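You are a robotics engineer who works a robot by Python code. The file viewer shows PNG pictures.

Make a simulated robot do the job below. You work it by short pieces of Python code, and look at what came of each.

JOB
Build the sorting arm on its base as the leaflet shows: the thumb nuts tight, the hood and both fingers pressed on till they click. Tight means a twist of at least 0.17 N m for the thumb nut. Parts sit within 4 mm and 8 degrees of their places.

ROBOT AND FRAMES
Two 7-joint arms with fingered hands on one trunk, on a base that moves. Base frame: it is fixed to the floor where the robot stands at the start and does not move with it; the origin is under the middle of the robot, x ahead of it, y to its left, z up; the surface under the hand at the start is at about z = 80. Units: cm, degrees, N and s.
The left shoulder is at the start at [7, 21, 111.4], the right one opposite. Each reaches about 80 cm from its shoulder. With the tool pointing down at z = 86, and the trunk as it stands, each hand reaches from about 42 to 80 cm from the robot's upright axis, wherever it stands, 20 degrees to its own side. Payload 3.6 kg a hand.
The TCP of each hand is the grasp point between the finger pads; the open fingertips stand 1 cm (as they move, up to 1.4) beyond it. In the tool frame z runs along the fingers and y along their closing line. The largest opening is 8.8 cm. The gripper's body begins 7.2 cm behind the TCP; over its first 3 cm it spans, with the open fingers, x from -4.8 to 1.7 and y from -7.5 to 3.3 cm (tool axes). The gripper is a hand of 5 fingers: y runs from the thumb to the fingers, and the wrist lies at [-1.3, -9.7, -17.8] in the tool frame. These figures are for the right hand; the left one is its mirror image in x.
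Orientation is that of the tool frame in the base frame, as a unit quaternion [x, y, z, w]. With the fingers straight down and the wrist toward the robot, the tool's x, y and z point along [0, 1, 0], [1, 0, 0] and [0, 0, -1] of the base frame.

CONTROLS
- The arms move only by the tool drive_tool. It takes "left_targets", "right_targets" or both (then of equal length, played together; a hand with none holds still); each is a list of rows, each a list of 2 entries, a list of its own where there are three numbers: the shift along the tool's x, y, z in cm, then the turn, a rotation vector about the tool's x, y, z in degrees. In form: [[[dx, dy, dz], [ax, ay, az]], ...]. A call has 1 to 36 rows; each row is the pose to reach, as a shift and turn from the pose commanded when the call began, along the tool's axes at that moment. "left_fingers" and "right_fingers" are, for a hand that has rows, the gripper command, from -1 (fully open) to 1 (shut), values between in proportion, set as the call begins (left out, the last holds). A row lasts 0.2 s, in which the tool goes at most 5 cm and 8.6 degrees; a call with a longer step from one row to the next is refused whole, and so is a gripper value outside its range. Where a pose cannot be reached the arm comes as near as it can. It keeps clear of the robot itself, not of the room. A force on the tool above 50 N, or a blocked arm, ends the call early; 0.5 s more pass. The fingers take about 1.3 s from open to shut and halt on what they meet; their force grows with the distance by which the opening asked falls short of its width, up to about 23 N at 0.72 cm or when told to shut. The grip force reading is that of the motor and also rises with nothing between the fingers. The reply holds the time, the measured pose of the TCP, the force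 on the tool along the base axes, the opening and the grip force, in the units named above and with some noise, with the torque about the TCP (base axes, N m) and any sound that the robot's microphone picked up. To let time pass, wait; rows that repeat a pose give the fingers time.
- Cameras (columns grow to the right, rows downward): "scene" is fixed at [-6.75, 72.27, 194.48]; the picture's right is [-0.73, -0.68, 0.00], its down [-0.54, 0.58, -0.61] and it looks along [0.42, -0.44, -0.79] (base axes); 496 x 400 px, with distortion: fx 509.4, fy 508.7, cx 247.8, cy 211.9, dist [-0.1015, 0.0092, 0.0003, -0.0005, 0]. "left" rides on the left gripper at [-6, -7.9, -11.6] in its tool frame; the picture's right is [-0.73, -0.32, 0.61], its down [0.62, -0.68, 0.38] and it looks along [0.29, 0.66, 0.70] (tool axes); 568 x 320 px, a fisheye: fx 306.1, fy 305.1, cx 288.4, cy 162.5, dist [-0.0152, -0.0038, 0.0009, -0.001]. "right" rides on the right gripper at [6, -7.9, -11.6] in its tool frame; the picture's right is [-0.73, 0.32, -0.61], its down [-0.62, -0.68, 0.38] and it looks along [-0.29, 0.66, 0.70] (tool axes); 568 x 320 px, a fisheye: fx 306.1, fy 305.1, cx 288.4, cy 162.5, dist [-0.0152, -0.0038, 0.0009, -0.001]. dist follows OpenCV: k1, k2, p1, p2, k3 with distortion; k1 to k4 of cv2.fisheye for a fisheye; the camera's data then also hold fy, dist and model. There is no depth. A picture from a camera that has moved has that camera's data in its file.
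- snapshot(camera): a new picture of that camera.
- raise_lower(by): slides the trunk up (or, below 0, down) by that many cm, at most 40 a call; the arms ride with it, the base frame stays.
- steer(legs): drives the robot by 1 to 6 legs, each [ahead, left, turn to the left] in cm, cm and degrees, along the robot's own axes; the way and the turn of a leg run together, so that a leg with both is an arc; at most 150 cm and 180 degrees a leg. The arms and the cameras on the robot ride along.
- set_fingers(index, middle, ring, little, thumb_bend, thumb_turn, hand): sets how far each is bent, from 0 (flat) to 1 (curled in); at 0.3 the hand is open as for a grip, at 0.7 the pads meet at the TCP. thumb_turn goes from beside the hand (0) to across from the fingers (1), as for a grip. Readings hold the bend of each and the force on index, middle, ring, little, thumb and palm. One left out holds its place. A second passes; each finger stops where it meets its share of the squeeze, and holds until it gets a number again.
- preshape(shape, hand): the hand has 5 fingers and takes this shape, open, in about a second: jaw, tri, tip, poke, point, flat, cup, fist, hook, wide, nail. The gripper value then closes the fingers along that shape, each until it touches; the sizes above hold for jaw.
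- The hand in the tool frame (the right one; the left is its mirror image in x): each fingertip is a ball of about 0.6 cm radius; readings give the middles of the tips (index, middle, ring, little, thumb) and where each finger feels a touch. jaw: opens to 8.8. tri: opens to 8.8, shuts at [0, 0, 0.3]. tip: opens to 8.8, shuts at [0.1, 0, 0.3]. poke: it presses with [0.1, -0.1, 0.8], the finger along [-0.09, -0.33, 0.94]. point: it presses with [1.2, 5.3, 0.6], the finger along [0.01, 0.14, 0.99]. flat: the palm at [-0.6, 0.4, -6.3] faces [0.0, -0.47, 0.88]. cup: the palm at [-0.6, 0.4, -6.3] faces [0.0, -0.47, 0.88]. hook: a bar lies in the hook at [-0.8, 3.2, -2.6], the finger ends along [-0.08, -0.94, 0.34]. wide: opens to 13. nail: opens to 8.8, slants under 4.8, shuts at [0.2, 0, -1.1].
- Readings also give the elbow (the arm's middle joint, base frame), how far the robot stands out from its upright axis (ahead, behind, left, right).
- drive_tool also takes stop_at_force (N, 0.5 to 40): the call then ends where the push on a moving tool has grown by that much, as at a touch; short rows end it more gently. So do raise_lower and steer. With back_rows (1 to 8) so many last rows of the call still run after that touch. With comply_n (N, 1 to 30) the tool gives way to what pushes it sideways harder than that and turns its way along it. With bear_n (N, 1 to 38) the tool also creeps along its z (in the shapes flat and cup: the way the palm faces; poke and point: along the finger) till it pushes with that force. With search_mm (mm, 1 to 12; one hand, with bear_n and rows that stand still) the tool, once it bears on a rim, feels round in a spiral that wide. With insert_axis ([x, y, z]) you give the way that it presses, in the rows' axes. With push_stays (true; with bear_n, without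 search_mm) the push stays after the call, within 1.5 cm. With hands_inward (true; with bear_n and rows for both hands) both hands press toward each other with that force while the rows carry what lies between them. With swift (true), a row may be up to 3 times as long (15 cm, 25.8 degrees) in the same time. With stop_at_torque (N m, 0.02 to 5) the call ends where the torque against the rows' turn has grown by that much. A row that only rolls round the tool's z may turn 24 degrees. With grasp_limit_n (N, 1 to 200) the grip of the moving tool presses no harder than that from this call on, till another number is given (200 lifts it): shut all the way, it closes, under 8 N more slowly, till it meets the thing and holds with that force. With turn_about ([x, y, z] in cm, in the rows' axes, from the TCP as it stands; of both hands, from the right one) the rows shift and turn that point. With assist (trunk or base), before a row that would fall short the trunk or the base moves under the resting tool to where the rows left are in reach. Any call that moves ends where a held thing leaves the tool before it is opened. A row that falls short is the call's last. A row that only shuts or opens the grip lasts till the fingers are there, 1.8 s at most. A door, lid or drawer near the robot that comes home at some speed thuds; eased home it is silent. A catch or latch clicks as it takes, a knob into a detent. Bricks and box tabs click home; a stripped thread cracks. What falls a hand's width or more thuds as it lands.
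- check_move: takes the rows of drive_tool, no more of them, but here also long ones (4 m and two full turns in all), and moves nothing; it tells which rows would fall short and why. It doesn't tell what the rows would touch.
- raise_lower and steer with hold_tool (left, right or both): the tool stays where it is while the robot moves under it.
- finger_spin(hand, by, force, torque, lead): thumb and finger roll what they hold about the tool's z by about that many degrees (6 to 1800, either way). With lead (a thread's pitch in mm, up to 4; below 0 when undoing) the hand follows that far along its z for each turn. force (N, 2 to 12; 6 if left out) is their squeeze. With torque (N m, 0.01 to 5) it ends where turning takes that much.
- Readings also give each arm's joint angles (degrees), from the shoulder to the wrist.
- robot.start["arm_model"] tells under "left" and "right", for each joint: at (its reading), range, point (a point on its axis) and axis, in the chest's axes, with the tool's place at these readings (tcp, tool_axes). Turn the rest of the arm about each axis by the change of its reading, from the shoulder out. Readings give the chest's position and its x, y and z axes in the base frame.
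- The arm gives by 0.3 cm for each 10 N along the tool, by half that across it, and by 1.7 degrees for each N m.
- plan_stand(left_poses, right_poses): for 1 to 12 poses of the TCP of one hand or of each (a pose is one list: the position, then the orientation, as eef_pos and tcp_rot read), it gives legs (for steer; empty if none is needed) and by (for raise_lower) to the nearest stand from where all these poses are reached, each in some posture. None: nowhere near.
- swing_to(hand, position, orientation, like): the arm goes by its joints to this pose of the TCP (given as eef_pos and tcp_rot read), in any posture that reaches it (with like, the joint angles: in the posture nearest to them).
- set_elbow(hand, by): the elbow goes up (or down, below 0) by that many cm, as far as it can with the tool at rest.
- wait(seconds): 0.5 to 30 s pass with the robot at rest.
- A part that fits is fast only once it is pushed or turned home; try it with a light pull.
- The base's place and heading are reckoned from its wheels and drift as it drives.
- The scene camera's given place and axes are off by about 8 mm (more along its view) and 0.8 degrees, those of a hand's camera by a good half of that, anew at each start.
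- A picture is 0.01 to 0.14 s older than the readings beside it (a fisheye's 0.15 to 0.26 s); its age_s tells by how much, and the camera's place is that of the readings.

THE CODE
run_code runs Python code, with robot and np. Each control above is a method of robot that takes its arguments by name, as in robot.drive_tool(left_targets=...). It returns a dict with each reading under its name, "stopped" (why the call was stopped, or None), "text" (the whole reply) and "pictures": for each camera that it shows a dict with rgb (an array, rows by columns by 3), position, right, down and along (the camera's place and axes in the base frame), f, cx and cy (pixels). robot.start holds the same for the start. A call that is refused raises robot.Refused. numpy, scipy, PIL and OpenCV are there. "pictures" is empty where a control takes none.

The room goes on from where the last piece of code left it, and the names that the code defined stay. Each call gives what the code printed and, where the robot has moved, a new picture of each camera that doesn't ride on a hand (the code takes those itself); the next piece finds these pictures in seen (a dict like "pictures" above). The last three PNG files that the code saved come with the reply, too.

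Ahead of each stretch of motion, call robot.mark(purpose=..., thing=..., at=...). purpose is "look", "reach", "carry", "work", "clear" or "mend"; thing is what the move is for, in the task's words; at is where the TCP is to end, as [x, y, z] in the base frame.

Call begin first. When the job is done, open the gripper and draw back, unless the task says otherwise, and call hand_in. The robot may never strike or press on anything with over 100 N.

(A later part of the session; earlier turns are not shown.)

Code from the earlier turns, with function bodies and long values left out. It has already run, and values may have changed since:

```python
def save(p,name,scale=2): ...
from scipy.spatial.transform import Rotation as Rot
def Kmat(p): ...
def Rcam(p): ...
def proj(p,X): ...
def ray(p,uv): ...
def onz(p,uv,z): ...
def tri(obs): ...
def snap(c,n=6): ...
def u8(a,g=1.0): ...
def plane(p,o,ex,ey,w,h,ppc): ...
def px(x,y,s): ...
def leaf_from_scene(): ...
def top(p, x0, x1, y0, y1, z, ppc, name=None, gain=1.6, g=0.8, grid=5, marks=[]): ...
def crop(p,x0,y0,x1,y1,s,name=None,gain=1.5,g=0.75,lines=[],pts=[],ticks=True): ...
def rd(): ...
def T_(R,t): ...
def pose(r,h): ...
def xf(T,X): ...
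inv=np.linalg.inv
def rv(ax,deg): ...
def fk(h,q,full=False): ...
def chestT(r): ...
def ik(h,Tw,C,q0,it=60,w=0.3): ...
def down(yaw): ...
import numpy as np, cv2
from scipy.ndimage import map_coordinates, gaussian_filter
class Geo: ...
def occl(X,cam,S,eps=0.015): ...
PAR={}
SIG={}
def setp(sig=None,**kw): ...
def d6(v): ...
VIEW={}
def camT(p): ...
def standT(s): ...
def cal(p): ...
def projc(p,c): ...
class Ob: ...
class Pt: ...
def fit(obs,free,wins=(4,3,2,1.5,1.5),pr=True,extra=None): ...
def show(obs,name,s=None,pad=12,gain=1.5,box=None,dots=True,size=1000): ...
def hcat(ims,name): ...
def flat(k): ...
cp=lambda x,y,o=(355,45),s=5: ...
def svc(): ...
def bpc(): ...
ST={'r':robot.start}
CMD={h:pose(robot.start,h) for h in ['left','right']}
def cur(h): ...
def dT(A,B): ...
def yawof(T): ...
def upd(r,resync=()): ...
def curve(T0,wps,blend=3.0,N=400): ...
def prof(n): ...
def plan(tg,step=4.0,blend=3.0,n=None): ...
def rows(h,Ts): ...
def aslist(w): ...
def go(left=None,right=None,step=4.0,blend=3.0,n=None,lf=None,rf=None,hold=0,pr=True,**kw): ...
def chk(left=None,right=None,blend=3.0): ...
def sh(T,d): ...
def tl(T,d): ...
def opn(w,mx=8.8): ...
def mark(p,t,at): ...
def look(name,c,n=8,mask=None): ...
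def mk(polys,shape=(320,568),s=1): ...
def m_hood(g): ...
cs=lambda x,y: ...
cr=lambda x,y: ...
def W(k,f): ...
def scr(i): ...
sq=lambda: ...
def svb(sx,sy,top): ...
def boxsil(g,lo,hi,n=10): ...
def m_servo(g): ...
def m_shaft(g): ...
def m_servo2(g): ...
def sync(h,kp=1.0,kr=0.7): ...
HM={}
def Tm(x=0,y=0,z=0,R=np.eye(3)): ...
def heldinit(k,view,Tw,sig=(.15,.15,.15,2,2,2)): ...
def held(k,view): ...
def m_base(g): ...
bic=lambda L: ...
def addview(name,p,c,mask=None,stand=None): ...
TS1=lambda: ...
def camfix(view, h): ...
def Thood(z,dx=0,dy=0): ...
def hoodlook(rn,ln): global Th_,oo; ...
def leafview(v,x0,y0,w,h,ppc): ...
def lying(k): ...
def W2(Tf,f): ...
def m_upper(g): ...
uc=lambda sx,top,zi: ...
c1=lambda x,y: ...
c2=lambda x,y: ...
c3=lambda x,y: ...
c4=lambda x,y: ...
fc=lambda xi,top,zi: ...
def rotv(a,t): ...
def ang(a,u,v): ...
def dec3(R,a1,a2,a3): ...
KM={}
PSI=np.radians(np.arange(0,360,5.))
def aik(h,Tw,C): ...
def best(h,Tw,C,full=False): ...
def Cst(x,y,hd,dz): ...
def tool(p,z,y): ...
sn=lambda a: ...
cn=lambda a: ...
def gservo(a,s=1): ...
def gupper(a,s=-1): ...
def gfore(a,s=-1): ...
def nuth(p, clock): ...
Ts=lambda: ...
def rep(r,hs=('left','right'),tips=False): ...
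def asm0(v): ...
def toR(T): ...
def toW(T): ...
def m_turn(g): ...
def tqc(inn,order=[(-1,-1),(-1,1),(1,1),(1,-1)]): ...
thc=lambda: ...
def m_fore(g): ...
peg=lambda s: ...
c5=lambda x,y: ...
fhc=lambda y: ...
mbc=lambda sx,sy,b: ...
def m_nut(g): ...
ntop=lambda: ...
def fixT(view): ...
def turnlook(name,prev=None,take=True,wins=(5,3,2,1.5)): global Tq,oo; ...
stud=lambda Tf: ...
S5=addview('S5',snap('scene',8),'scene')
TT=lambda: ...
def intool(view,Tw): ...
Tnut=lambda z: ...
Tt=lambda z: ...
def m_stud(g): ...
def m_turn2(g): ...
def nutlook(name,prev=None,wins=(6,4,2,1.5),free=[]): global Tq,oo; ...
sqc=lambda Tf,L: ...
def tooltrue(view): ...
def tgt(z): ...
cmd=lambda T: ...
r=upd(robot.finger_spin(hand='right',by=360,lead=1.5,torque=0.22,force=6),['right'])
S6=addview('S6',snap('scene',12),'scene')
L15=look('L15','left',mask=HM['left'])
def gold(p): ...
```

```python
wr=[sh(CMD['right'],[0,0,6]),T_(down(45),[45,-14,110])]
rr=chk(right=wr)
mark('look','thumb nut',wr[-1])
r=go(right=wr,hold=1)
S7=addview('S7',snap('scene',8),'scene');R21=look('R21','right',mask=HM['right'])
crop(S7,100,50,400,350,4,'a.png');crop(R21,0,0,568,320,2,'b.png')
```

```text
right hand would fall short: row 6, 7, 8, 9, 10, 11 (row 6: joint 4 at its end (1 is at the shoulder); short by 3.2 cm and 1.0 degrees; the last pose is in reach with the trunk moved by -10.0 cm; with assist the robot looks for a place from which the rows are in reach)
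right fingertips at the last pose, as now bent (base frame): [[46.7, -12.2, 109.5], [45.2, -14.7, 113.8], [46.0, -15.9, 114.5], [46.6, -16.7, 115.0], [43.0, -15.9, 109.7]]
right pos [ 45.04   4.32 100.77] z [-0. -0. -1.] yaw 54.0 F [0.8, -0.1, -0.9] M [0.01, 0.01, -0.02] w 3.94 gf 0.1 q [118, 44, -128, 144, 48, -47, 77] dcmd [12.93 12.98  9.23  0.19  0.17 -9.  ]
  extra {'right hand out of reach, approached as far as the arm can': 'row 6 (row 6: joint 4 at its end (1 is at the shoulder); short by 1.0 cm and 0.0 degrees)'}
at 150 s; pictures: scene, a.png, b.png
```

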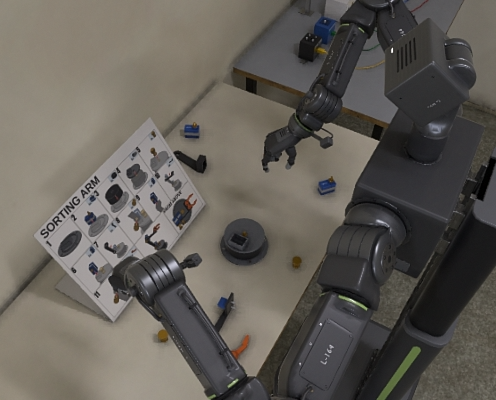

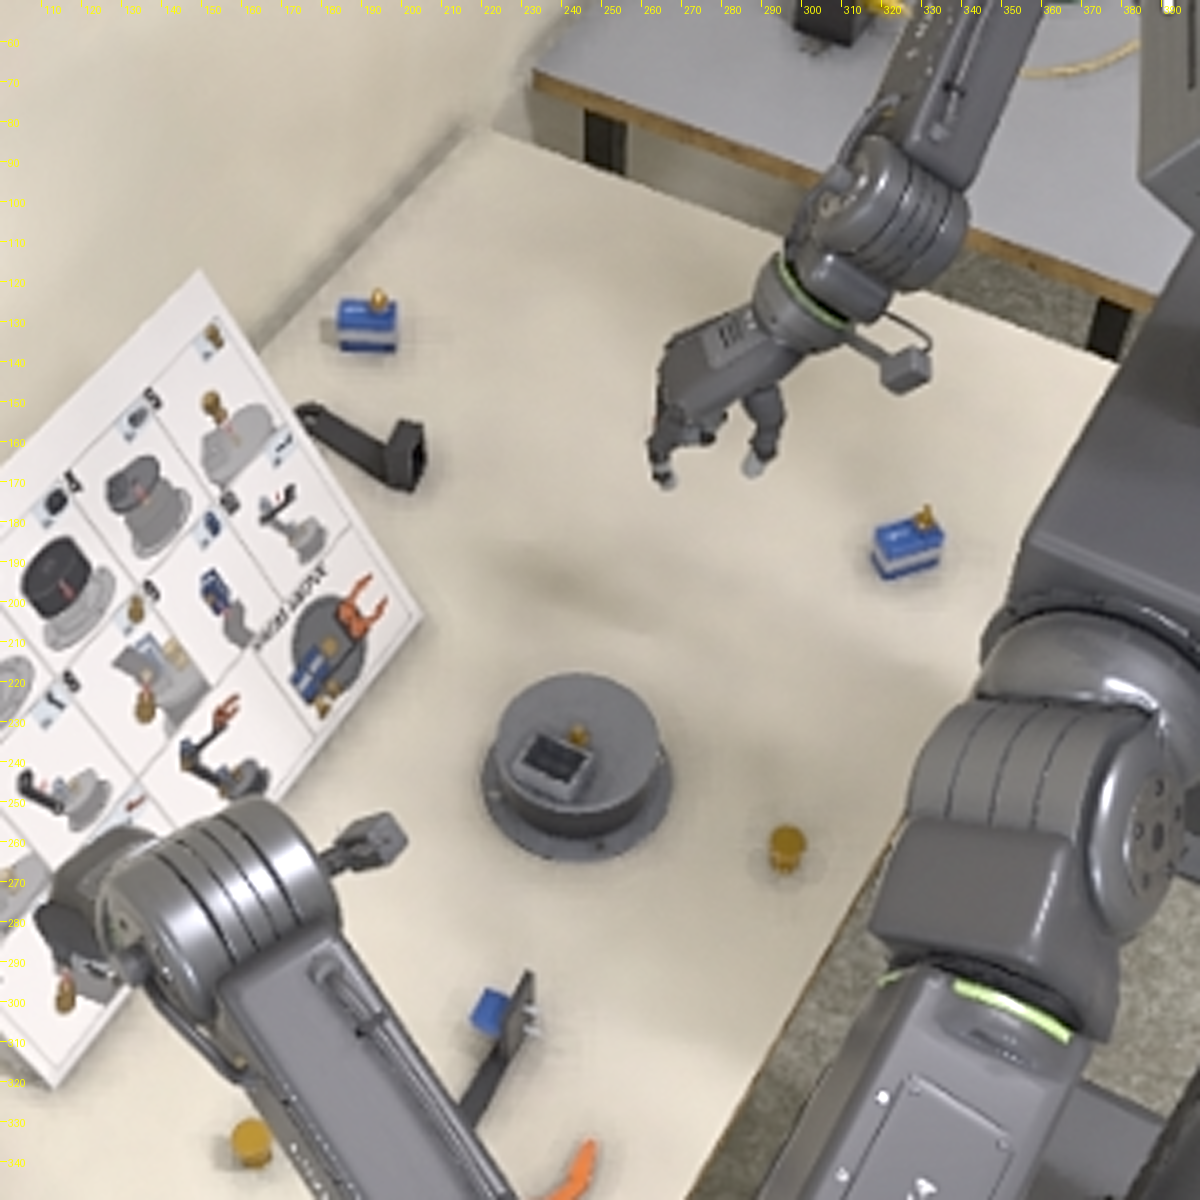

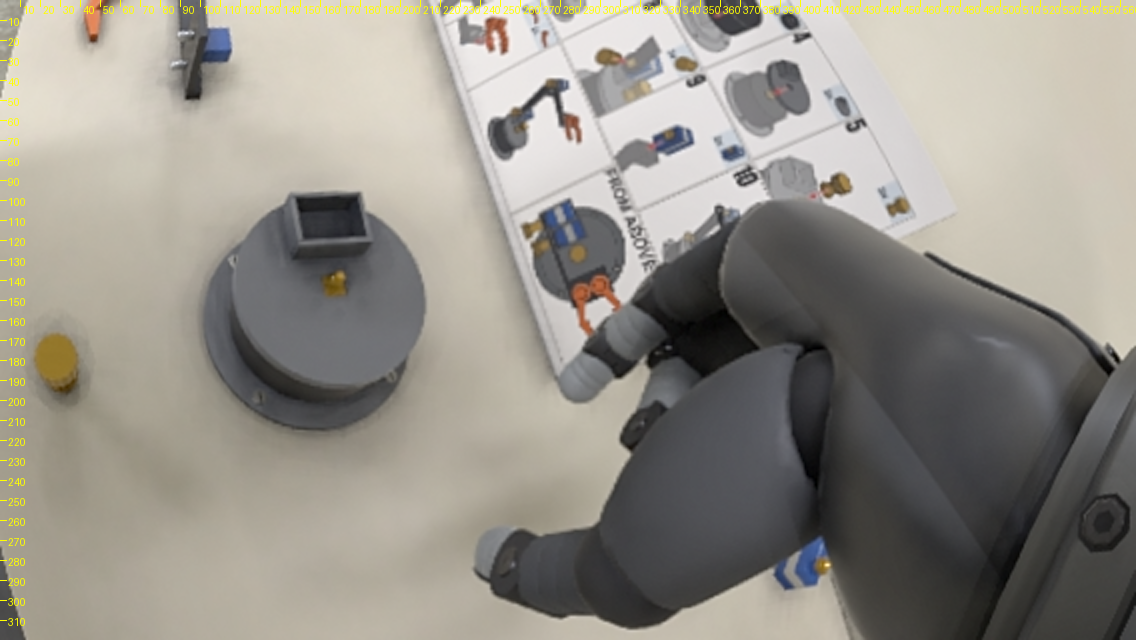

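```python
mark('look','thumb nut',sh(cur('right'),[-34,-8,0]))
r=upd(robot.steer(legs=[[-35,0,0]]),['left','right']);rep(r);print(r['robot x, y, heading'],r['chest position'])
ST['stand']='st2';setp([1,1,.15,.15,.15,1.0],st2=PAR['st1'].copy())
S8=addview('S8',snap('scene',12),'scene');R22=look('R22','right',mask=HM['right']);L16=look('L16','left',mask=HM['left'])
crop(S8,196,60,496,400,4,'a.png');crop(R22,0,0,568,320,2,'b.png');crop(L16,0,0,568,320,2,'c.png')
```

```text
left pos [  4.34  43.46 109.01] z [-0.01  0.   -1.  ] yaw -2.1 F [-0.4, -0.2, 0.0] M [0.0, -0.03, -0.01] w 4.94 gf 0.0 q [-28, 75, 48, 122, 84, -76, 7] dcmd [ 0. -0.  0.  0. -0. -0.]
right pos [ 10.37  -3.37 100.76] z [-0. -0. -1.] yaw 54.0 F [-0.1, 0.4, 0.3] M [-0.01, -0.01, 0.02] w 3.94 gf 0.0 q [118, 44, -128, 144, 48, -47, 77] dcmd [ 0.  0.  0.  0.  0. -0.]
[-26.59, -4.45, 12.8] [-26.53, -4.7, 121.57]
at 153 s; pictures: scene, a.png, b.png, c.png
```

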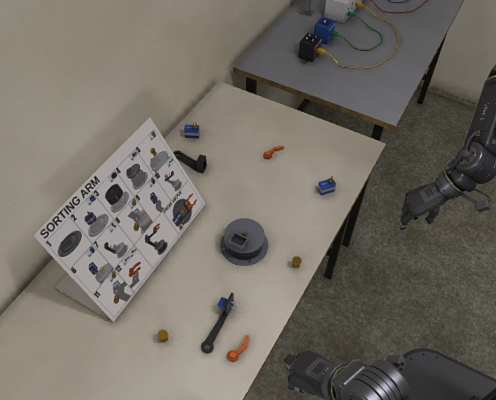

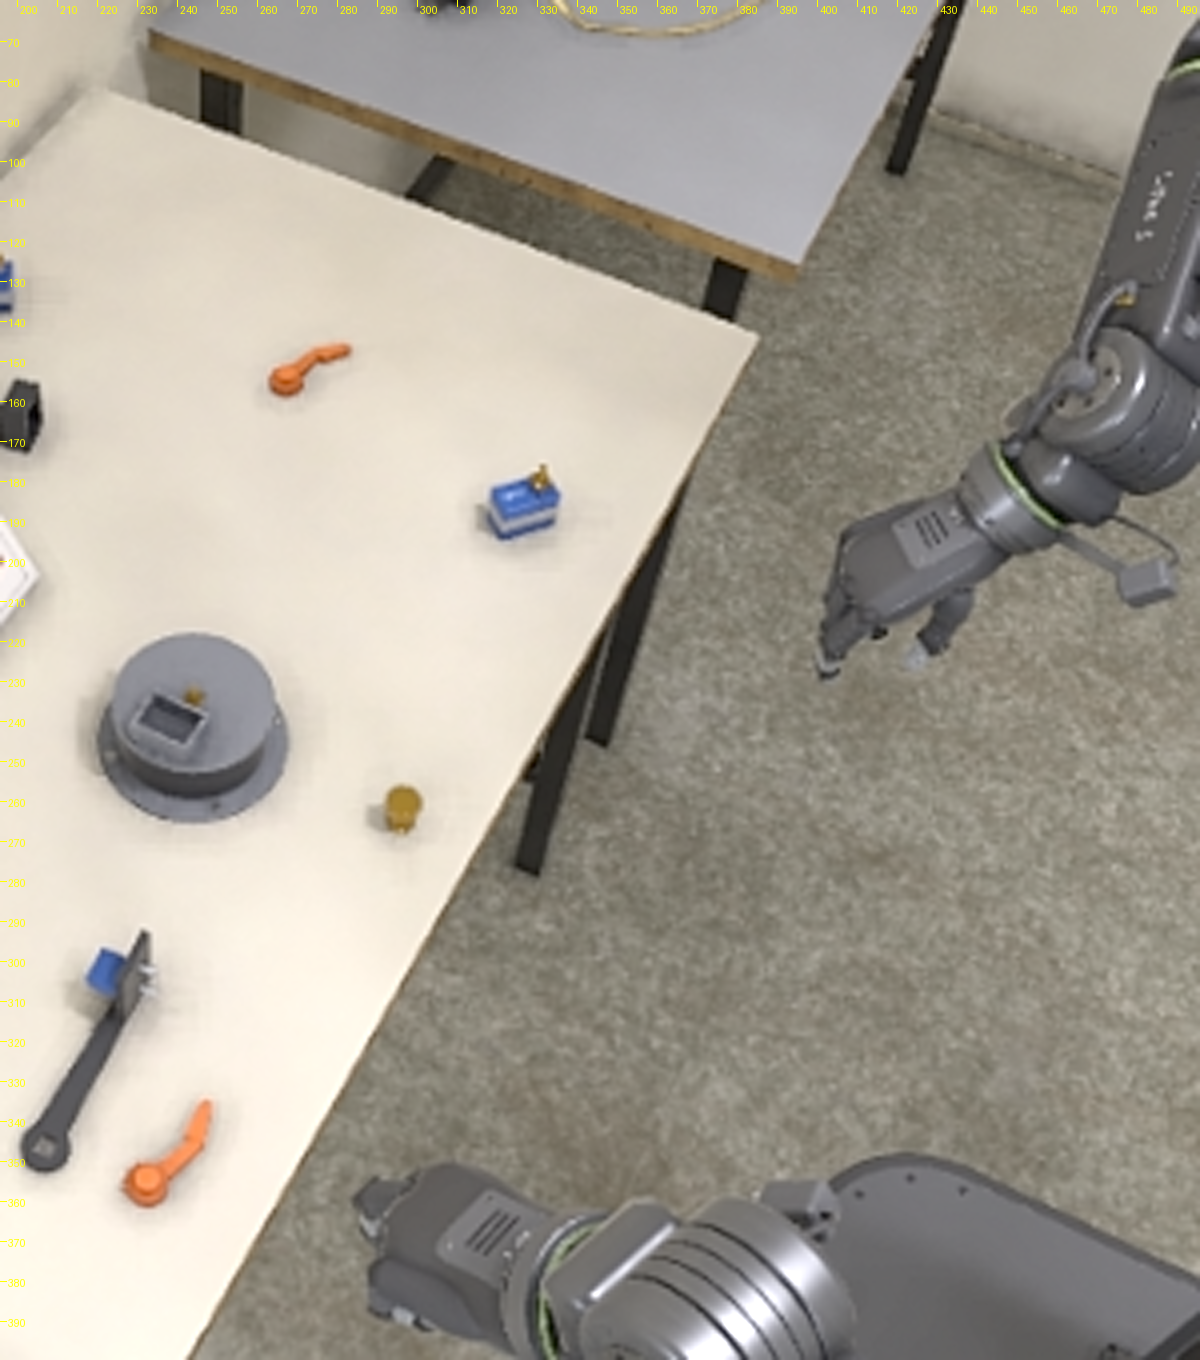

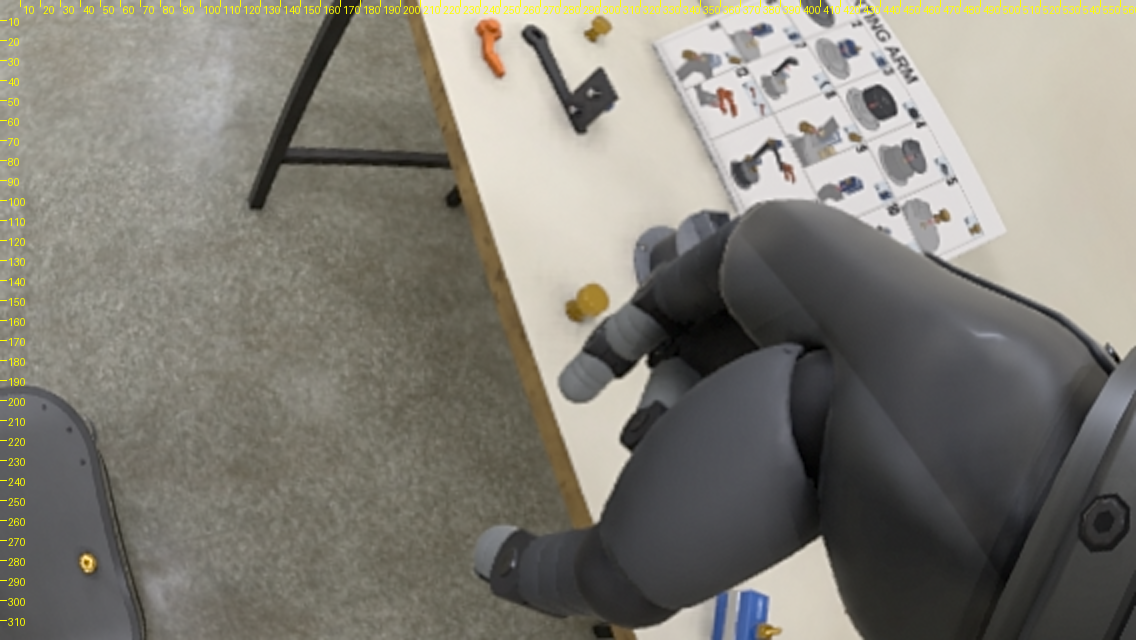

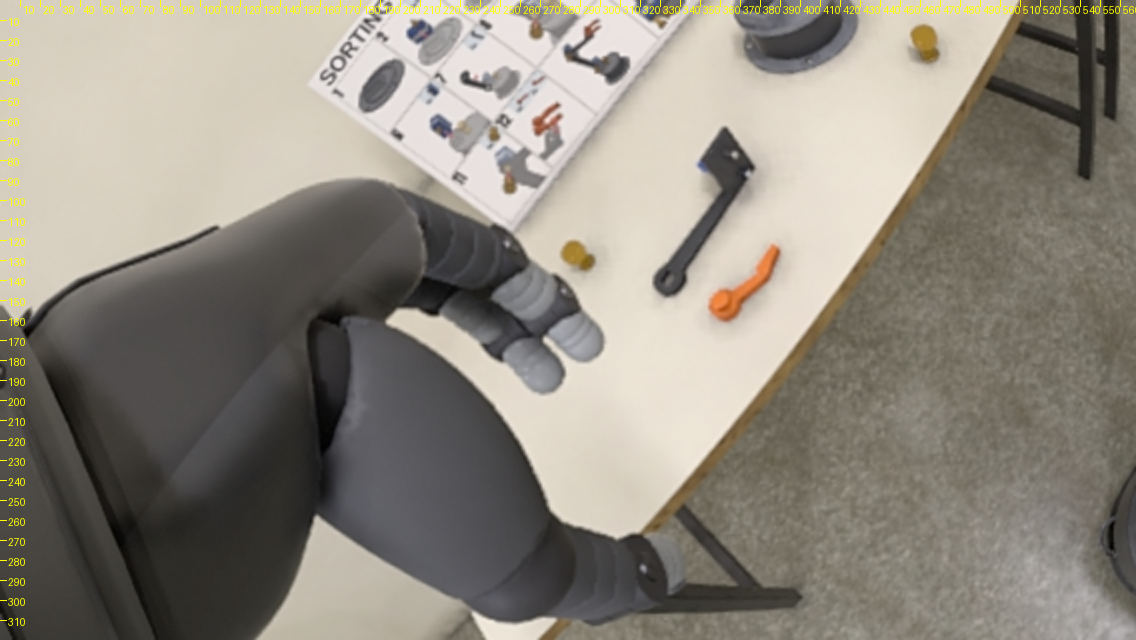

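```python
R22=look('R22','right',mask=HM['right'],n=20)
hcat([crop(R22,0,185,90,320,7,gain=1.6),crop(R22,30,268,60,296,24,gain=1.3)],'a.png')
hcat([crop(S8,385,335,496,400,8,gain=2),crop(L16,535,225,568,310,8,gain=2)],'b.png')
for z in (10,15,20,25,30,35): print(z,onz(cal('R22'),[43.5,281.3],z),onz(cal('S8'),[423,348.5],z))
print(cal('R22')['position'],r['stands out'],r['trunk travel left (down, up)'])
```

```text
10 [-11.44  -3.85  10.  ] [ -7.12 -29.65  10.  ]
15 [-10.8   -3.94  15.  ] [ -7.1  -26.89  15.  ]
20 [-10.16  -4.02  20.  ] [ -7.09 -24.12  20.  ]
25 [-9.53 -4.11 25.  ] [ -7.07 -21.36  25.  ]
30 [-8.89 -4.2  30.  ] [ -7.05 -18.59  30.  ]
35 [-8.25 -4.29 35.  ] [ -7.04 -15.82  35.  ]
[  1.58  -5.64 112.29] [47.2, 26.7, 58.0, 47.9] [-75.3, 18.7]
at 153 s; pictures: a.png, b.png
```

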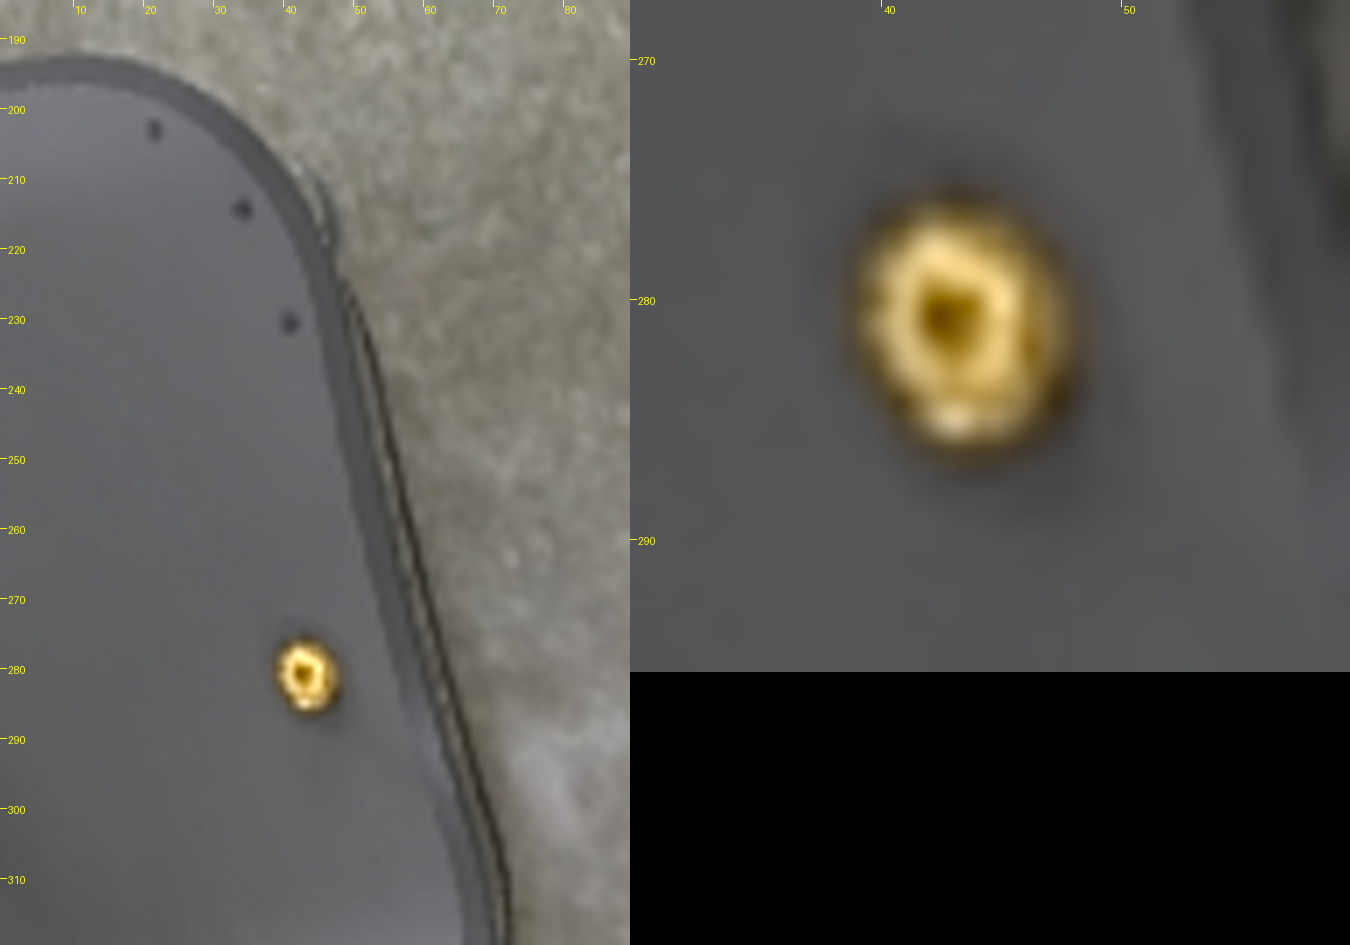

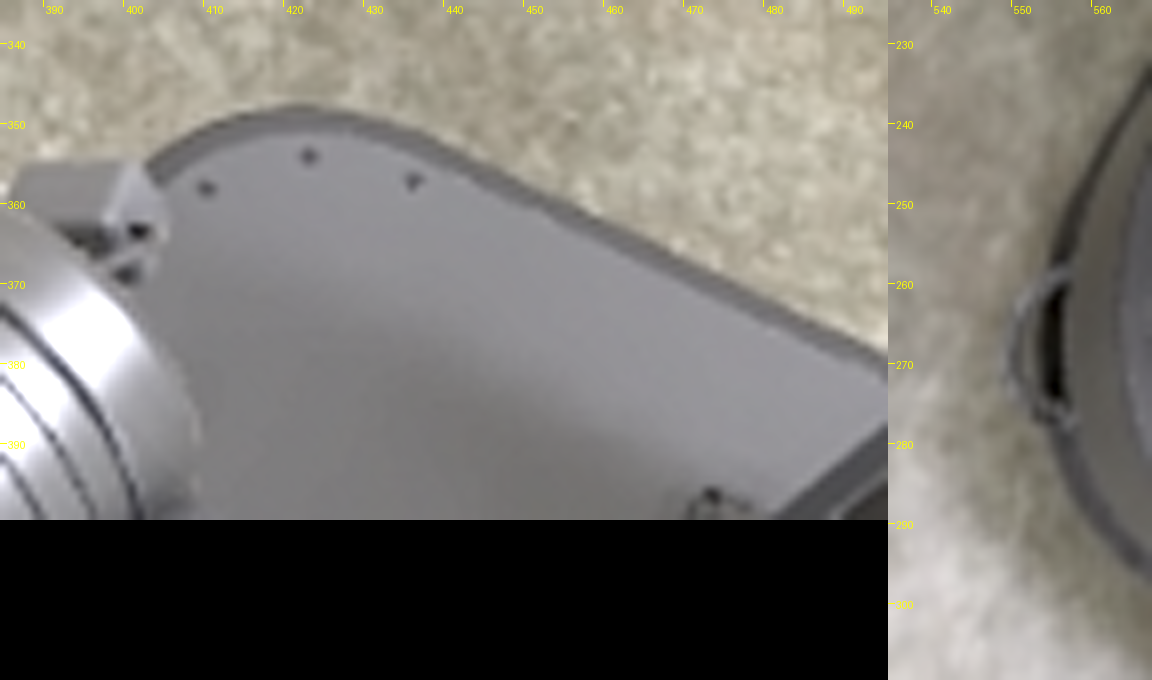

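```python
rx,ry,rh=ST['r']['robot x, y, heading'];TB=T_(rv([0,0,1],rh),[rx,ry,0])
TBw=toW(TB)
for z in (20,24,28,32,36):
    a=xf(inv(TBw),onz(cal('S8'),[[410.3,358],[423.2,354],[436.2,357]],z))[:,:2];b=xf(inv(TBw),onz(cal('R22'),[[40.7,230.7],[34,214.3],[21.5,203]],z))[:,:2]
    print(z,a.ravel(),b.ravel(),'nut',xf(inv(TBw),onz(cal('R22'),[43,281],z+2))[:2],'edge',xf(inv(TBw),onz(cal('R22'),[58,279],z))[:2])
```

```text
20 [ 17.55 -17.78  13.88 -21.54   9.27 -22.77] [18.59 10.67 17.24 15.59 13.56 19.33] nut [16.23 -3.26] edge [20.75 -3.35]
24 [ 17.99 -15.77  14.4  -19.44   9.9  -20.64] [18.97  9.88 17.67 14.58 14.15 18.16] nut [16.72 -3.45] edge [21.03 -3.53]
28 [ 18.43 -13.75  14.93 -17.34  10.53 -18.51] [19.35  9.09 18.11 13.58 14.75 17.  ] nut [17.21 -3.64] edge [21.31 -3.72]
32 [ 18.87 -11.74  15.45 -15.24  11.16 -16.38] [19.72  8.3  18.54 12.57 15.34 15.83] nut [17.7  -3.84] edge [21.6 -3.9]
36 [ 19.31  -9.72  15.98 -13.14  11.79 -14.25] [20.1   7.5  18.98 11.56 15.94 14.66] nut [18.18 -4.03] edge [21.88 -4.09]
at 153 s; pictures: none, as the robot has not moved
```

```python
def chk1(h,T):
    r=robot.check_move(**{h+'_targets':rows(h,[T])});return r['text'].split('\n')[0]
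pn=np.array([17.3,-3.7,31.2])
for nm,z,y in [('down y90',[0,0,-1],[0,1,0]),('down y135',[0,0,-1],[-1,1,0]),('down y60',[0,0,-1],[.5,.87,0]),('horiz +y',[0,1,-.2],[-1,0,0]),('horiz -x+y',[-1,1,-.3],[-1,-1,0])]:
    Tl=tool(pn,z,y)
    print(nm,[(cz,best('right',Tl,T_(np.eye(3),[0,0,cz]),True)[:2]) for cz in (70,)])
for nm,z,y in [('down y90',[0,0,-1],[0,1,0]),('down y135',[0,0,-1],[-1,1,0]),('horiz +y',[0,1,-.2],[-1,0,0])]:
    for dz in (0,3,8):
        print(nm,dz,chk1('right',TB@tool(pn+[0,0,dz],z,y))[-330:])
```

```text
down y90 [(70, (-76, array([ 103.,  -31., -172.,  141.,  -33.,  -65.,  142.])))]
down y135 [(70, (-60, array([ 111.,  -30., -168.,  131.,  -73.,  -37.,  142.])))]
down y60 [(70, (-87, array([ 100.,  -52., -173.,  145.,   -5.,  -86.,  174.])))]
horiz +y [(70, (-114, array([  83.,   -1.,  180.,  109., -120.,  -67.,   75.])))]
horiz -x+y [(70, (-107, array([  86.,  -22.,  179.,   90., -151.,  -78.,   96.])))]
down y90 0 right hand would fall short: row 1 (row 1: the arm is stretched; short by 15.3 cm and 11.0 degrees; the last pose is in reach with the trunk moved by -20.0 cm; with assist the robot looks for a place from which the rows are in reach)
down y90 3 right hand would fall short: row 1 (row 1: the arm is stretched; short by 12.2 cm and 9.0 degrees; the last pose is in reach with the trunk moved by -20.0 cm; with assist the robot looks for a place from which the rows are in reach)
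down y90 8 right hand would fall short: row 1 (row 1: the arm is stretched; short by 6.8 cm and 5.0 degrees; the last pose is in reach with the trunk moved by -15.0 cm; with assist the robot looks for a place from which the rows are in reach)
down y135 0 right hand would fall short: row 1 (row 1: the arm is stretched; short by 17.3 cm and 23.0 degrees; the last pose is in reach with the trunk moved by -25.0 cm; with assist the robot looks for a place from which the rows are in reach)
down y135 3 right hand would fall short: row 1 (row 1: the arm is stretched; short by 14.2 cm and 19.0 degrees; the last pose is in reach with the trunk moved by -20.0 cm; with assist the robot looks for a place from which the rows are in reach)
down y135 8 right hand would fall short: row 1 (row 1: the arm is stretched; short by 9.0 cm and 13.0 degrees; the last pose is in reach with the trunk moved by -15.0 cm; with assist the robot looks for a place from which the rows are in reach)
horiz +y 0 right hand would fall short: row 1 (row 1: joint 4 at its end (1 is at the shoulder); short by 71.8 cm and 148.0 degrees; the last pose is in reach with the trunk moved by -35.0 cm; with assist the robot looks for a place from which the rows are in reach)
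horiz +y 3 right hand would fall short: row 1 (row 1: joint 4 at its end (1 is at the shoulder); short by 68.9 cm and 148.0 degrees; the last pose is in reach with the trunk moved by -35.0 cm; with assist the robot looks for a place from which the rows are in reach)
horiz +y 8 right hand would fall short: row 1 (row 1: joint 4 at its end (1 is at the shoulder); short by 64.2 cm and 148.0 degrees; the last pose is in reach with the trunk moved by -30.0 cm; with assist the robot looks for a place from which the rows are in reach)
at 153 s; pictures: scene
```

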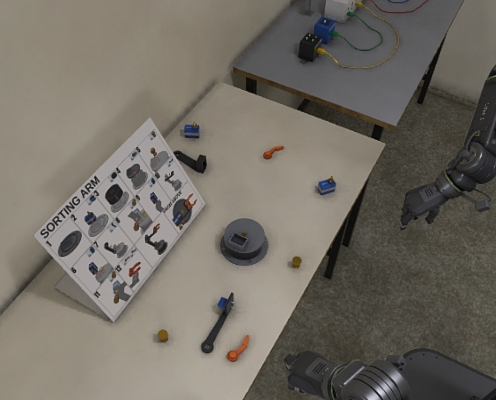

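```python
import inspect
ZMIN=[92]
def aik(h,Tw,C):
    k=KM[h];A=k['A'];T=inv(C)@Tw;Wd=xf(T,k['wt']);d=np.linalg.norm(Wd-k['S']);l1=np.linalg.norm(k['E']-k['S']);l2=np.linalg.norm(k['W']-k['E'])
    if d>l1+l2-.05 or d<5: return None
    q4=np.degrees(np.arccos((d*d-l1*l1-l2*l2)/(2*l1*l2)));q40=np.degrees(np.arccos((k['E']-k['S'])@(k['W']-k['E'])/l1/l2));d4=q4-q40
    R4=rv(A[3],d4);w0=k['E']+R4@(k['W']-k['E'])-k['S'];u=(Wd-k['S'])/d
    R0_=Rot.align_vectors([u],[w0/np.linalg.norm(w0)])[0].as_matrix();Rs=rotv(u,PSI)@R0_
    El=k['S']+Rs@(k['E']-k['S']);Rw=(Rs@R4).transpose(0,2,1)@T[:3,:3]@k['T0'][:3,:3].T
    Q=[];E_=[]
    for a in dec3(Rs,*A[:3]):
        for j,b in enumerate(dec3(Rw,*A[4:])):
            q=np.c_[np.degrees(a),np.full(len(a),d4),np.degrees(b)]+k['at'];mid=k['rg'].mean(1);Q.append((q-mid+180)%360-180+mid);E_.append(El)
    Q=np.vstack(Q);E_=np.vstack(E_);mg=np.minimum(Q-k['rg'][:,0],k['rg'][:,1]-Q).min(1)
    def box(X): return np.linalg.norm(np.maximum(0,np.maximum(np.array([-22,-14,-22])-X,X-np.array([11,14,35]))),axis=-1)
    cl=np.min([box(E_+(Wd-E_)*f) for f in (0,.33,.66,1)],0)-6
    Ew=xf(C,E_);cl=np.minimum(cl,Ew[:,2]-ZMIN[0]);cl=np.minimum(cl,box(xf(T,[[6*(1 if h=='right' else -1),-7.9,-11.6],[0,0,0],[0,-3,-8]])).min()-5)
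    return Q,np.minimum(mg,cl*4),Ew
ZMIN[0]=0
for cz in (100,95,88):
    for yaw in (45,75,105):
        print(cz,yaw,best('right',T_(down(yaw),[17.3,-3.7,31]),T_(np.eye(3),[0,0,cz]),True),best('right',T_(down(yaw),[19,-3.7,41]),T_(np.eye(3),[0,0,cz]),True)[0])
print(chk1('right',TB@T_(down(75),[17.3,-3.7,27])))
print(chk1('right',TB@T_(down(75),[17.3,-3.7,29.5])))
```

```text
100 45 (46, array([  4.,  23., -88.,  70., -48., -27.,  84.]), array([  9., -31.,  71.])) 38
100 75 (48, array([ 12.,  25., -93.,  69., -12.,  -9.,  32.]), array([ 13., -31.,  72.])) 43
100 105 (45, array([ 14.,  22., -88.,  64.,  81., -23., -84.]), array([ 14., -30.,  71.])) 49
95 45 (46, array([  1.,  30., -84.,  87., -36., -33.,  67.]), array([  8., -34.,  67.])) 26
95 75 (48, array([ 13.,  32., -93.,  86.,  -3., -18.,  24.]), array([ 13., -35.,  68.])) 33
95 105 (49, array([ 19.,  30., -94.,  82.,  62., -24., -58.]), array([ 16., -34.,  68.])) 37
88 45 (33, array([ -2.,  37., -80., 106., -26., -42.,  54.]), array([  7., -37.,  62.])) 6
88 75 (37, array([  26.,   38., -107.,  105.,   -8.,  -30.,   39.]), array([ 18., -38.,  65.])) 15
88 105 (42, array([ 27.,  37., -99., 101.,  47., -29., -35.]), array([ 18., -37.,  64.])) 23
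right hand would fall short: row 1 (row 1: the arm is stretched; short by 19.5 cm and 8.0 degrees; the last pose is in reach with the trunk moved by -25.0 cm; with assist the robot looks for a place from which the rows are in reach)
right hand would fall short: row 1 (row 1: the arm is stretched; short by 16.7 cm and 8.0 degrees; the last pose is in reach with the trunk moved by -20.0 cm; with assist the robot looks for a place from which the rows are in reach)
at 153 s; pictures: scene
```

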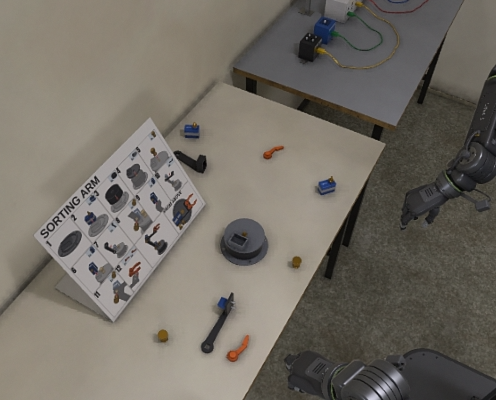

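```python
def ok(**kw):
    tg={h:aslist(kw[h]) for h in ('left','right') if kw.get(h) is not None};b=kw.get('blend',3.0)
    pl=plan(tg,4.5,b)
    if len(list(pl.values())[0])>36: pl=plan(tg,4.5,b,n=36)
    r=robot.check_move(**{h+'_targets':rows(h,pl[h]) for h in pl});t=r['text'].split('\n')[0]
    if 'every row is in reach' in t: return True
    print('CHECK:',r['text'][:700]);return False
mark('mend','thumb nut',TB@T_(down(90),[17.3,-3.7,31]))
r=upd(robot.raise_lower(by=-21),['left','right']);rep(r)
rx,ry,rh=ST['r']['robot x, y, heading'];TB=T_(rv([0,0,1],rh),[rx,ry,0])
wr=[TB@T_(down(65),[32,-8,58]),TB@T_(down(90),[18,-3.7,40])]
if ok(right=wr,blend=6):
    upd(robot.preshape(shape='tri',hand='right'))
    r=go(right=wr,blend=6,hold=1,rf=opn(4.5))
    R23=look('R23','right',mask=HM['right']);crop(R23,0,0,568,320,2,'a.png')
    print(ok(right=TB@T_(down(90),[17.3,-3.7,30.8])))
```

```text
left pos [ 4.39 43.41 88.1 ] z [-0.01  0.   -1.  ] yaw -2.1 F [0.1, -0.3, 0.7] M [-0.01, -0.02, -0.01] w 4.94 gf 0.0 q [-28, 75, 48, 122, 84, -76, 7] dcmd [-0.  0.  0.  0. -0. -0.]
right pos [10.41 -3.5  79.78] z [-0.  0. -1.] yaw 54.0 F [-0.2, -0.5, -0.8] M [-0.04, -0.03, 0.02] w 3.94 gf 0.0 q [118, 44, -128, 144, 48, -47, 76] dcmd [ 0.  0.  0. -0.  0.  0.]
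right pos [-8.41 -4.34 40.04] z [-0.   -0.01 -1.  ] yaw 103.0 F [0.2, 0.7, 0.3] M [-0.02, 0.02, 0.01] w 4.44 gf 0.0 q [43, 27, -129, 93, -13, -18, 53] dcmd [ 0.25 -0.22 -0.04  0.32  0.27 -0.17]
True
at 161 s; pictures: scene, a.png
```

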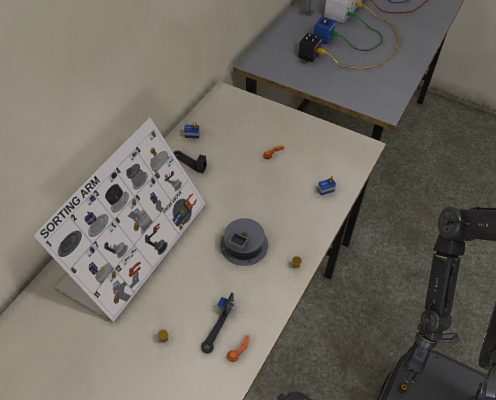

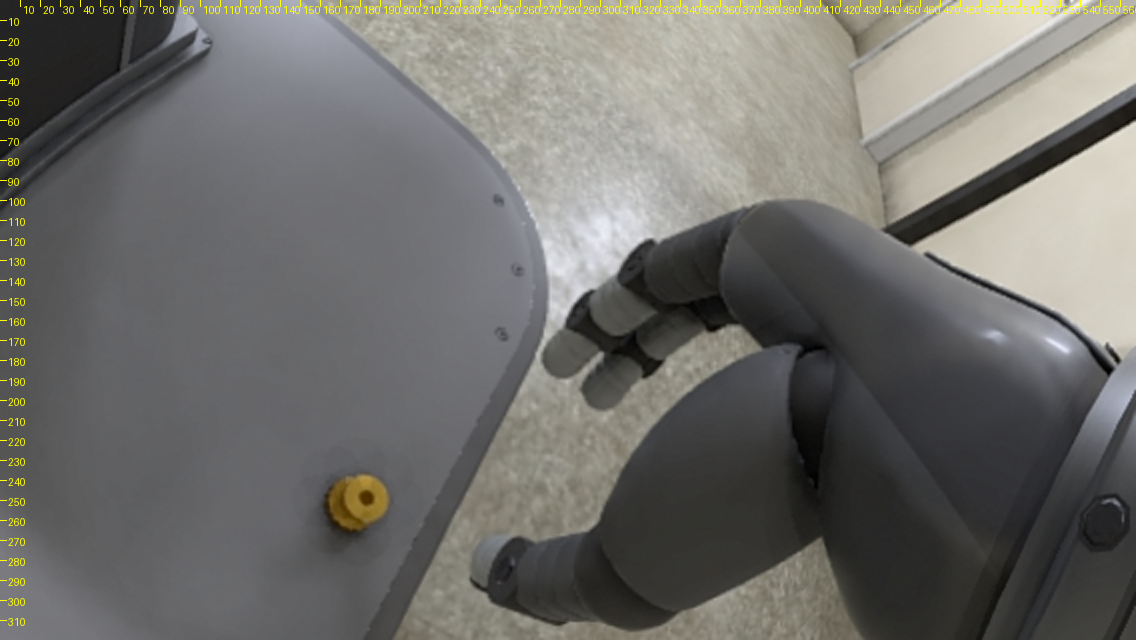

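```python
R23=VIEW['R23']
for a,b in [([183.3,248.6],[43,280.7]),(px(499,200,2),[21.5,203]),(px(518,269,2),[34,214.3]),(px(502,333,2),[40.7,230.7])]:
    X,res=tri([(cal('R23'),a),(cal('R22'),b)]);print(X,xf(inv(toW(TB)),X),res)
X,_=tri([(cal('R23'),[183.3,248.6]),(cal('R22'),[43,280.7])])
setp([2,2,2],ND=X)
FL=T_(rv([1,0,0],180),[0,0,0]);TND=lambda:T_(np.eye(3),PAR['ND'])@FL
setp(.1,nb=[.3])
def m_nut(g):
    R,h0,h1,rs,rf,hf=PAR['nt'];g.cyl([0,0,0],R,h0,h1,n=30,ns=4);g.cyl([0,0,0],rs,hf,h0,caps=(0,0),ns=4);g.cyl([0,0,0],rf,0,hf,n=24,ns=0,caps=(1,0));g.circ([0,0,0],PAR['nb'][0],n=10)
o=Ob('R23',m_nut,TND);fit([o,Pt('R22',lambda:PAR['ND'],[43,280.7]),Pt('R23',lambda:PAR['ND'],[183.3,248.6])],['ND','nb','v_R22'],wins=(2,1.2))
hcat([show([o],None,size=500),show([o],None,size=500,dots=False)],'a.png')
```

```text
[-9.26 -4.03 28.05] [17.   -3.49 28.12] [array([-0. , -0.2]), array([0., 0.])]
[-16.54  16.17  25.  ] [14.41 17.83 25.11] [array([-0.4, -0.8]), array([0.3, 0.1])]
[-12.34  13.45  25.15] [17.9  14.24 25.25] [array([-0.3, -0.8]), array([0.3, 0.1])]
[-10.1    9.2   25.25] [19.13  9.61 25.34] [array([-0.1, -0.4]), array([0.1, 0.1])]
R23:72/0.21 R22:2/0.01 R23:2/0.15
  ND [-9.27 -4.05 28.07] +- [0.03 0.07 0.21]
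  nb [0.3] +- [0.02]
at 161 s; pictures: a.png
```

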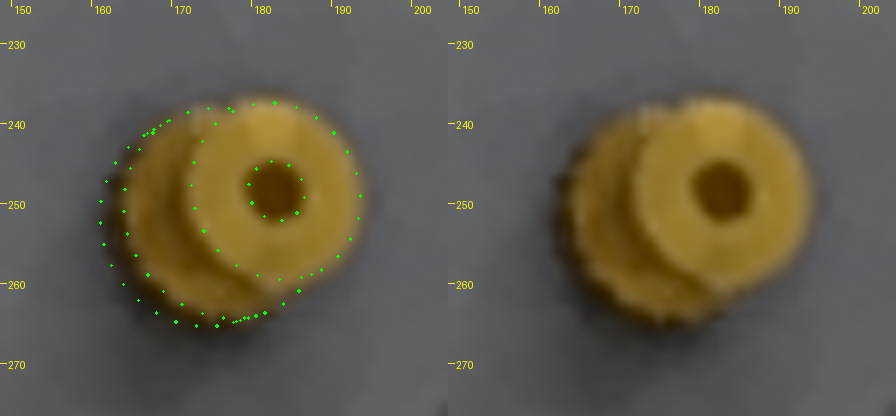

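```python
sync('right')
def cmdfor(view,h,Ttrue): return CMD[h]@inv(tooltrue(view))@Ttrue
Tg=T_(down(103),PAR['ND']+[0,0,-.7]);Tc=cmdfor('R23','right',Tg)
wr=[sh(Tc,[0,0,4]),Tc]
if ok(right=wr):
    r=go(right=wr,step=2,blend=1.5,hold=1,rf=opn(3.6))
    R24=look('R24','right',mask=HM['right']);SIG['v_R24']*=1.5
    o=Ob('R24',m_nut,TND);fit([o],['v_R24'],wins=(6,3,1.5));print(PAR['v_R24'],'nut in tool',intool('R24',TND())[:3,3],r['right_fingertips'])
    show([o],'a.png',box=(200,150,340,310),s=4)
```

```text
right pos [-9.08 -3.85 27.24] z [-0.    0.01 -1.  ] yaw 103.0 F [0.7, -0.5, 1.0] M [-0.01, 0.01, 0.03] w 3.57 gf 0.0 q [16, 13, -100, 45, -28, 9, 44] dcmd [-0.28  0.23  0.15 -0.37  0.09 -0.06]
R24:83/0.44
[ 0.1  -0.15 -0.33 -0.01 -0.1   0.02] nut in tool [ 0.16 -0.15 -0.48] [[0.64, 2.48, 0.27], [-0.69, 2.5, 0.25], [-2.11, -0.54, -4.54], [-3.1, -0.67, -5.23], [0.04, -2.37, 0.32]]
at 163 s; pictures: scene, a.png
```

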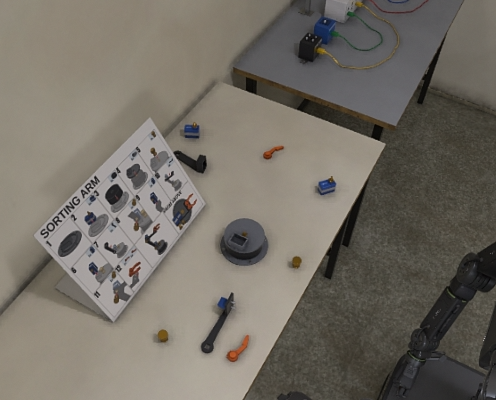

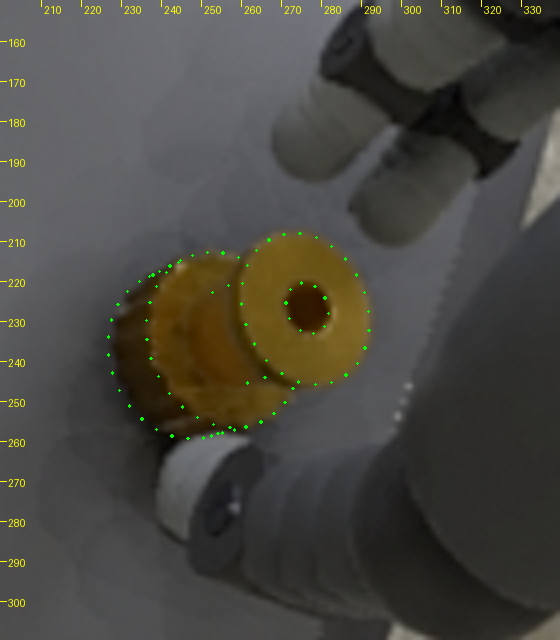

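```python
sync('right')
r=go(right=tl(CMD['right'],[.12,-.12,.2]),n=1,rf=1.0,hold=6,grasp_limit_n=10);rep(r,[],True);print(r['right_fingertips'])
R25=look('R25','right',mask=HM['right3']);PAR['v_R25']=PAR['v_R24'].copy()
heldinit('hD','R25',TND(),sig=(.3,.3,.3,5,5,1e-3))
o=Ob('R25',m_nut,held('hD','R25'));fit([o],['hD'],wins=(6,3,1.5));print('nut in tool',intool('R25',held('hD','R25')())[:3,[3,2]].T)
show([o],'a.png',box=(200,150,340,310),s=4)
```

```text
right pos [-9.13 -4.01 27.1 ] z [-0.    0.01 -1.  ] yaw 103.0 F [0.04, 0.04, -0.07] M [0.0, 0.03, -0.04] w 0.74 gf 7.7 q [15, 13, -99, 44, -28, 10, 42] dcmd [-0.04 -0.03 -0.06 -0.1  -0.09 -0.02]
  touch [[0.42, 0.54, 0.07], [-0.47, 0.59, 0.22], None, None, [-0.04, -0.59, 0.13]] [4.7, 3.4, 0.0, 0.1, 7.1, 0.1]
[[0.68, 0.73, 0.31], [-0.78, 0.84, 0.38], [-2.06, -0.6, -5.01], [-3.07, -0.75, -5.44], [0.0, -1.05, 0.18]]
R25:38/0.52
  hD [-0.01  0.05 -0.13  4.9  -4.35  0.  ] +- [0.07 0.13 0.17 1.19 1.15 0.  ]
nut in tool [[-0.15 -0.2  -0.73]
 [ 0.06  0.09  0.99]]
at 165 s; pictures: scene, a.png
```

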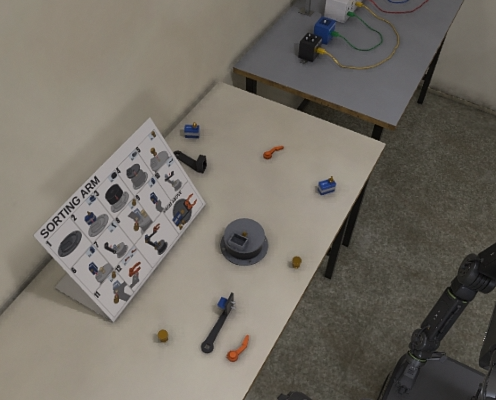

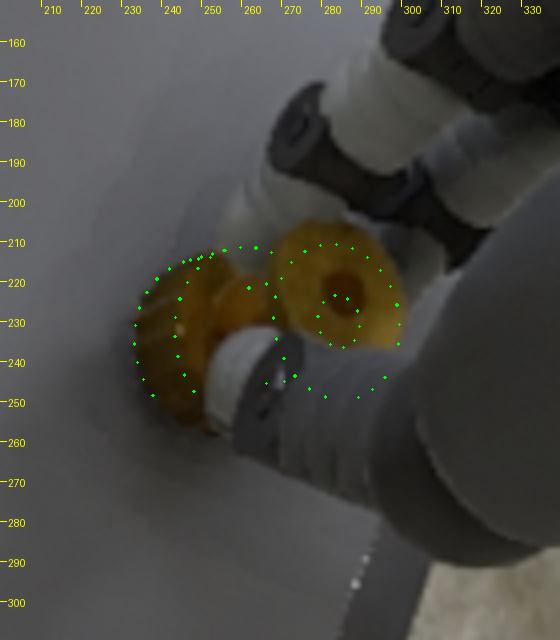

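```python
ZMIN[0]=92
C1=Cst(7.8,2.9,13,10);pc=Tm(0,0,8.4)[:3,3]
for dz in (0,10,20):
    for h in ('left','right'): print(dz,h,[(y,int(best(h,T_(down(y),pc),Cst(7.8,2.9,13,dz)))) for y in (range(-150,61,30) if h=='left' else range(-30,181,30))])
def hand_poses(p,rl,rr_,yaw=0,pitch=0):
    F=Tm()@T_(rv([0,0,1],yaw)@rv([0,1,0],pitch),p)
    return F@tool([-1.2,0,0],[1,0,0],[0,cn(rl),-sn(rl)]),F@tool([.8,0,0],[-1,0,0],[0,cn(rr_),-sn(rr_)])
res=[]
for X in (5,10,15):
  for Y in (-8,-2,4):
    for Z in (14,20):
      for rl,rr_ in ((70,0),(0,70),(45,-20),(-20,45)):
        a,b=hand_poses([X,Y,Z],rl,rr_);res.append((round(min(best('left',a,C1),best('right',b,C1))),X,Y,Z,rl,rr_))
print(sorted(res)[::-1][:12])
```

```text
0 left [(-150, 12), (-120, 23), (-90, 27), (-60, 16), (-30, 7), (0, 5), (30, 10), (60, 12)]
0 right [(-30, 5), (0, 13), (30, 18), (60, 18), (90, 25), (120, 37), (150, 25), (180, 11)]
10 left [(-150, 16), (-120, 27), (-90, 34), (-60, 23), (-30, 15), (0, 13), (30, 7), (60, 8)]
10 right [(-30, 2), (0, 10), (30, 15), (60, 25), (90, 32), (120, 40), (150, 28), (180, 14)]
20 left [(-150, 17), (-120, 30), (-90, 42), (-60, 36), (-30, 29), (0, 14), (30, 5), (60, 3)]
20 right [(-30, 2), (0, 8), (30, 15), (60, 32), (90, 43), (120, 40), (150, 29), (180, 14)]
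[(33, 15, 4, 14, 70, 0), (31, 15, 4, 14, 0, 70), (30, 15, 4, 14, 45, -20), (30, 10, 4, 14, 70, 0), (29, 10, 4, 14, 0, 70), (29, 5, 4, 14, 0, 70), (28, 15, 4, 14, -20, 45), (28, 5, 4, 14, 70, 0), (27, 10, 4, 14, 45, -20), (26, 15, 4, 20, 70, 0), (26, 10, 4, 14, -20, 45), (26, 5, 4, 14, -20, 45)]
at 165 s; pictures: none, as the robot has not moved
```

```python
mark('mend','thumb nut',Tm(15,4,15))
sync('right');r=go(right=sh(CMD['right'],[0,0,4]),step=1.5,pr=False)
r=upd(robot.raise_lower(by=21),['left','right']);rep(r,['right'])
rx,ry,rh=ST['r']['robot x, y, heading'];TB=T_(rv([0,0,1],rh),[rx,ry,0]);TB1=TB@T_(np.eye(3),[35,0,0])
a,b=hand_poses([15,4,15],70,0);back=lambda T:TB@inv(TB1)@toR(T)
wr=[TB@T_(down(90)@rv([1,0,0],-10),[33,-8,70]),back(b)];wl=[back(tl(a,[0,0,-6]))]
print(ok(right=wr,left=wl,blend=6),back(b)[:3,3],wl[0][:3,3])
```

```text
right pos [-9.1  -3.92 52.02] z [ 0.    0.01 -1.  ] yaw 102.9 F [-0.4, -0.3, 0.4] M [0.01, -0.04, 0.0] w 0.65 gf 10.0 q [24, 20, -113, 64, -30, -2, 56] dcmd [ 0.  0.  0.  0.  0. -0.]
  touch [[0.37, 0.48, 0.06], [-0.57, 0.42, 0.32], None, None, [-0.09, -0.63, 0.16]] [5.8, 6.0, 0.0, 0.0, 9.1, 0.0]
CHECK: left hand would fall short: row 18, 19, 20, 21, 22 (row 18: joint 1, 5 at its end (1 is at the shoulder); short by 0.9 cm and 2.0 degrees; another posture of the arm reaches the last pose; with assist the robot looks for a place from which the rows are in reach)
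left fingertips at the last pose, as now bent (base frame): [[18.1, 1.9, 92.7], [16.8, 1.7, 92.1], [13.2, 5.9, 95.2], [12.2, 6.2, 94.9], [15.4, 1.4, 98.3]]
right fingertips at the last pose, as now bent (base frame): [[18.7, -5.5, 96.0], [18.7, -5.5, 94.5], [18.9, -11.4, 93.2], [18.9, -11.8, 92.2], [17.0, -6.0, 95.3]]
False [18.22 -5.92 95.19] [16.38  1.87 95.2 ]
at 170 s; pictures: scene
```

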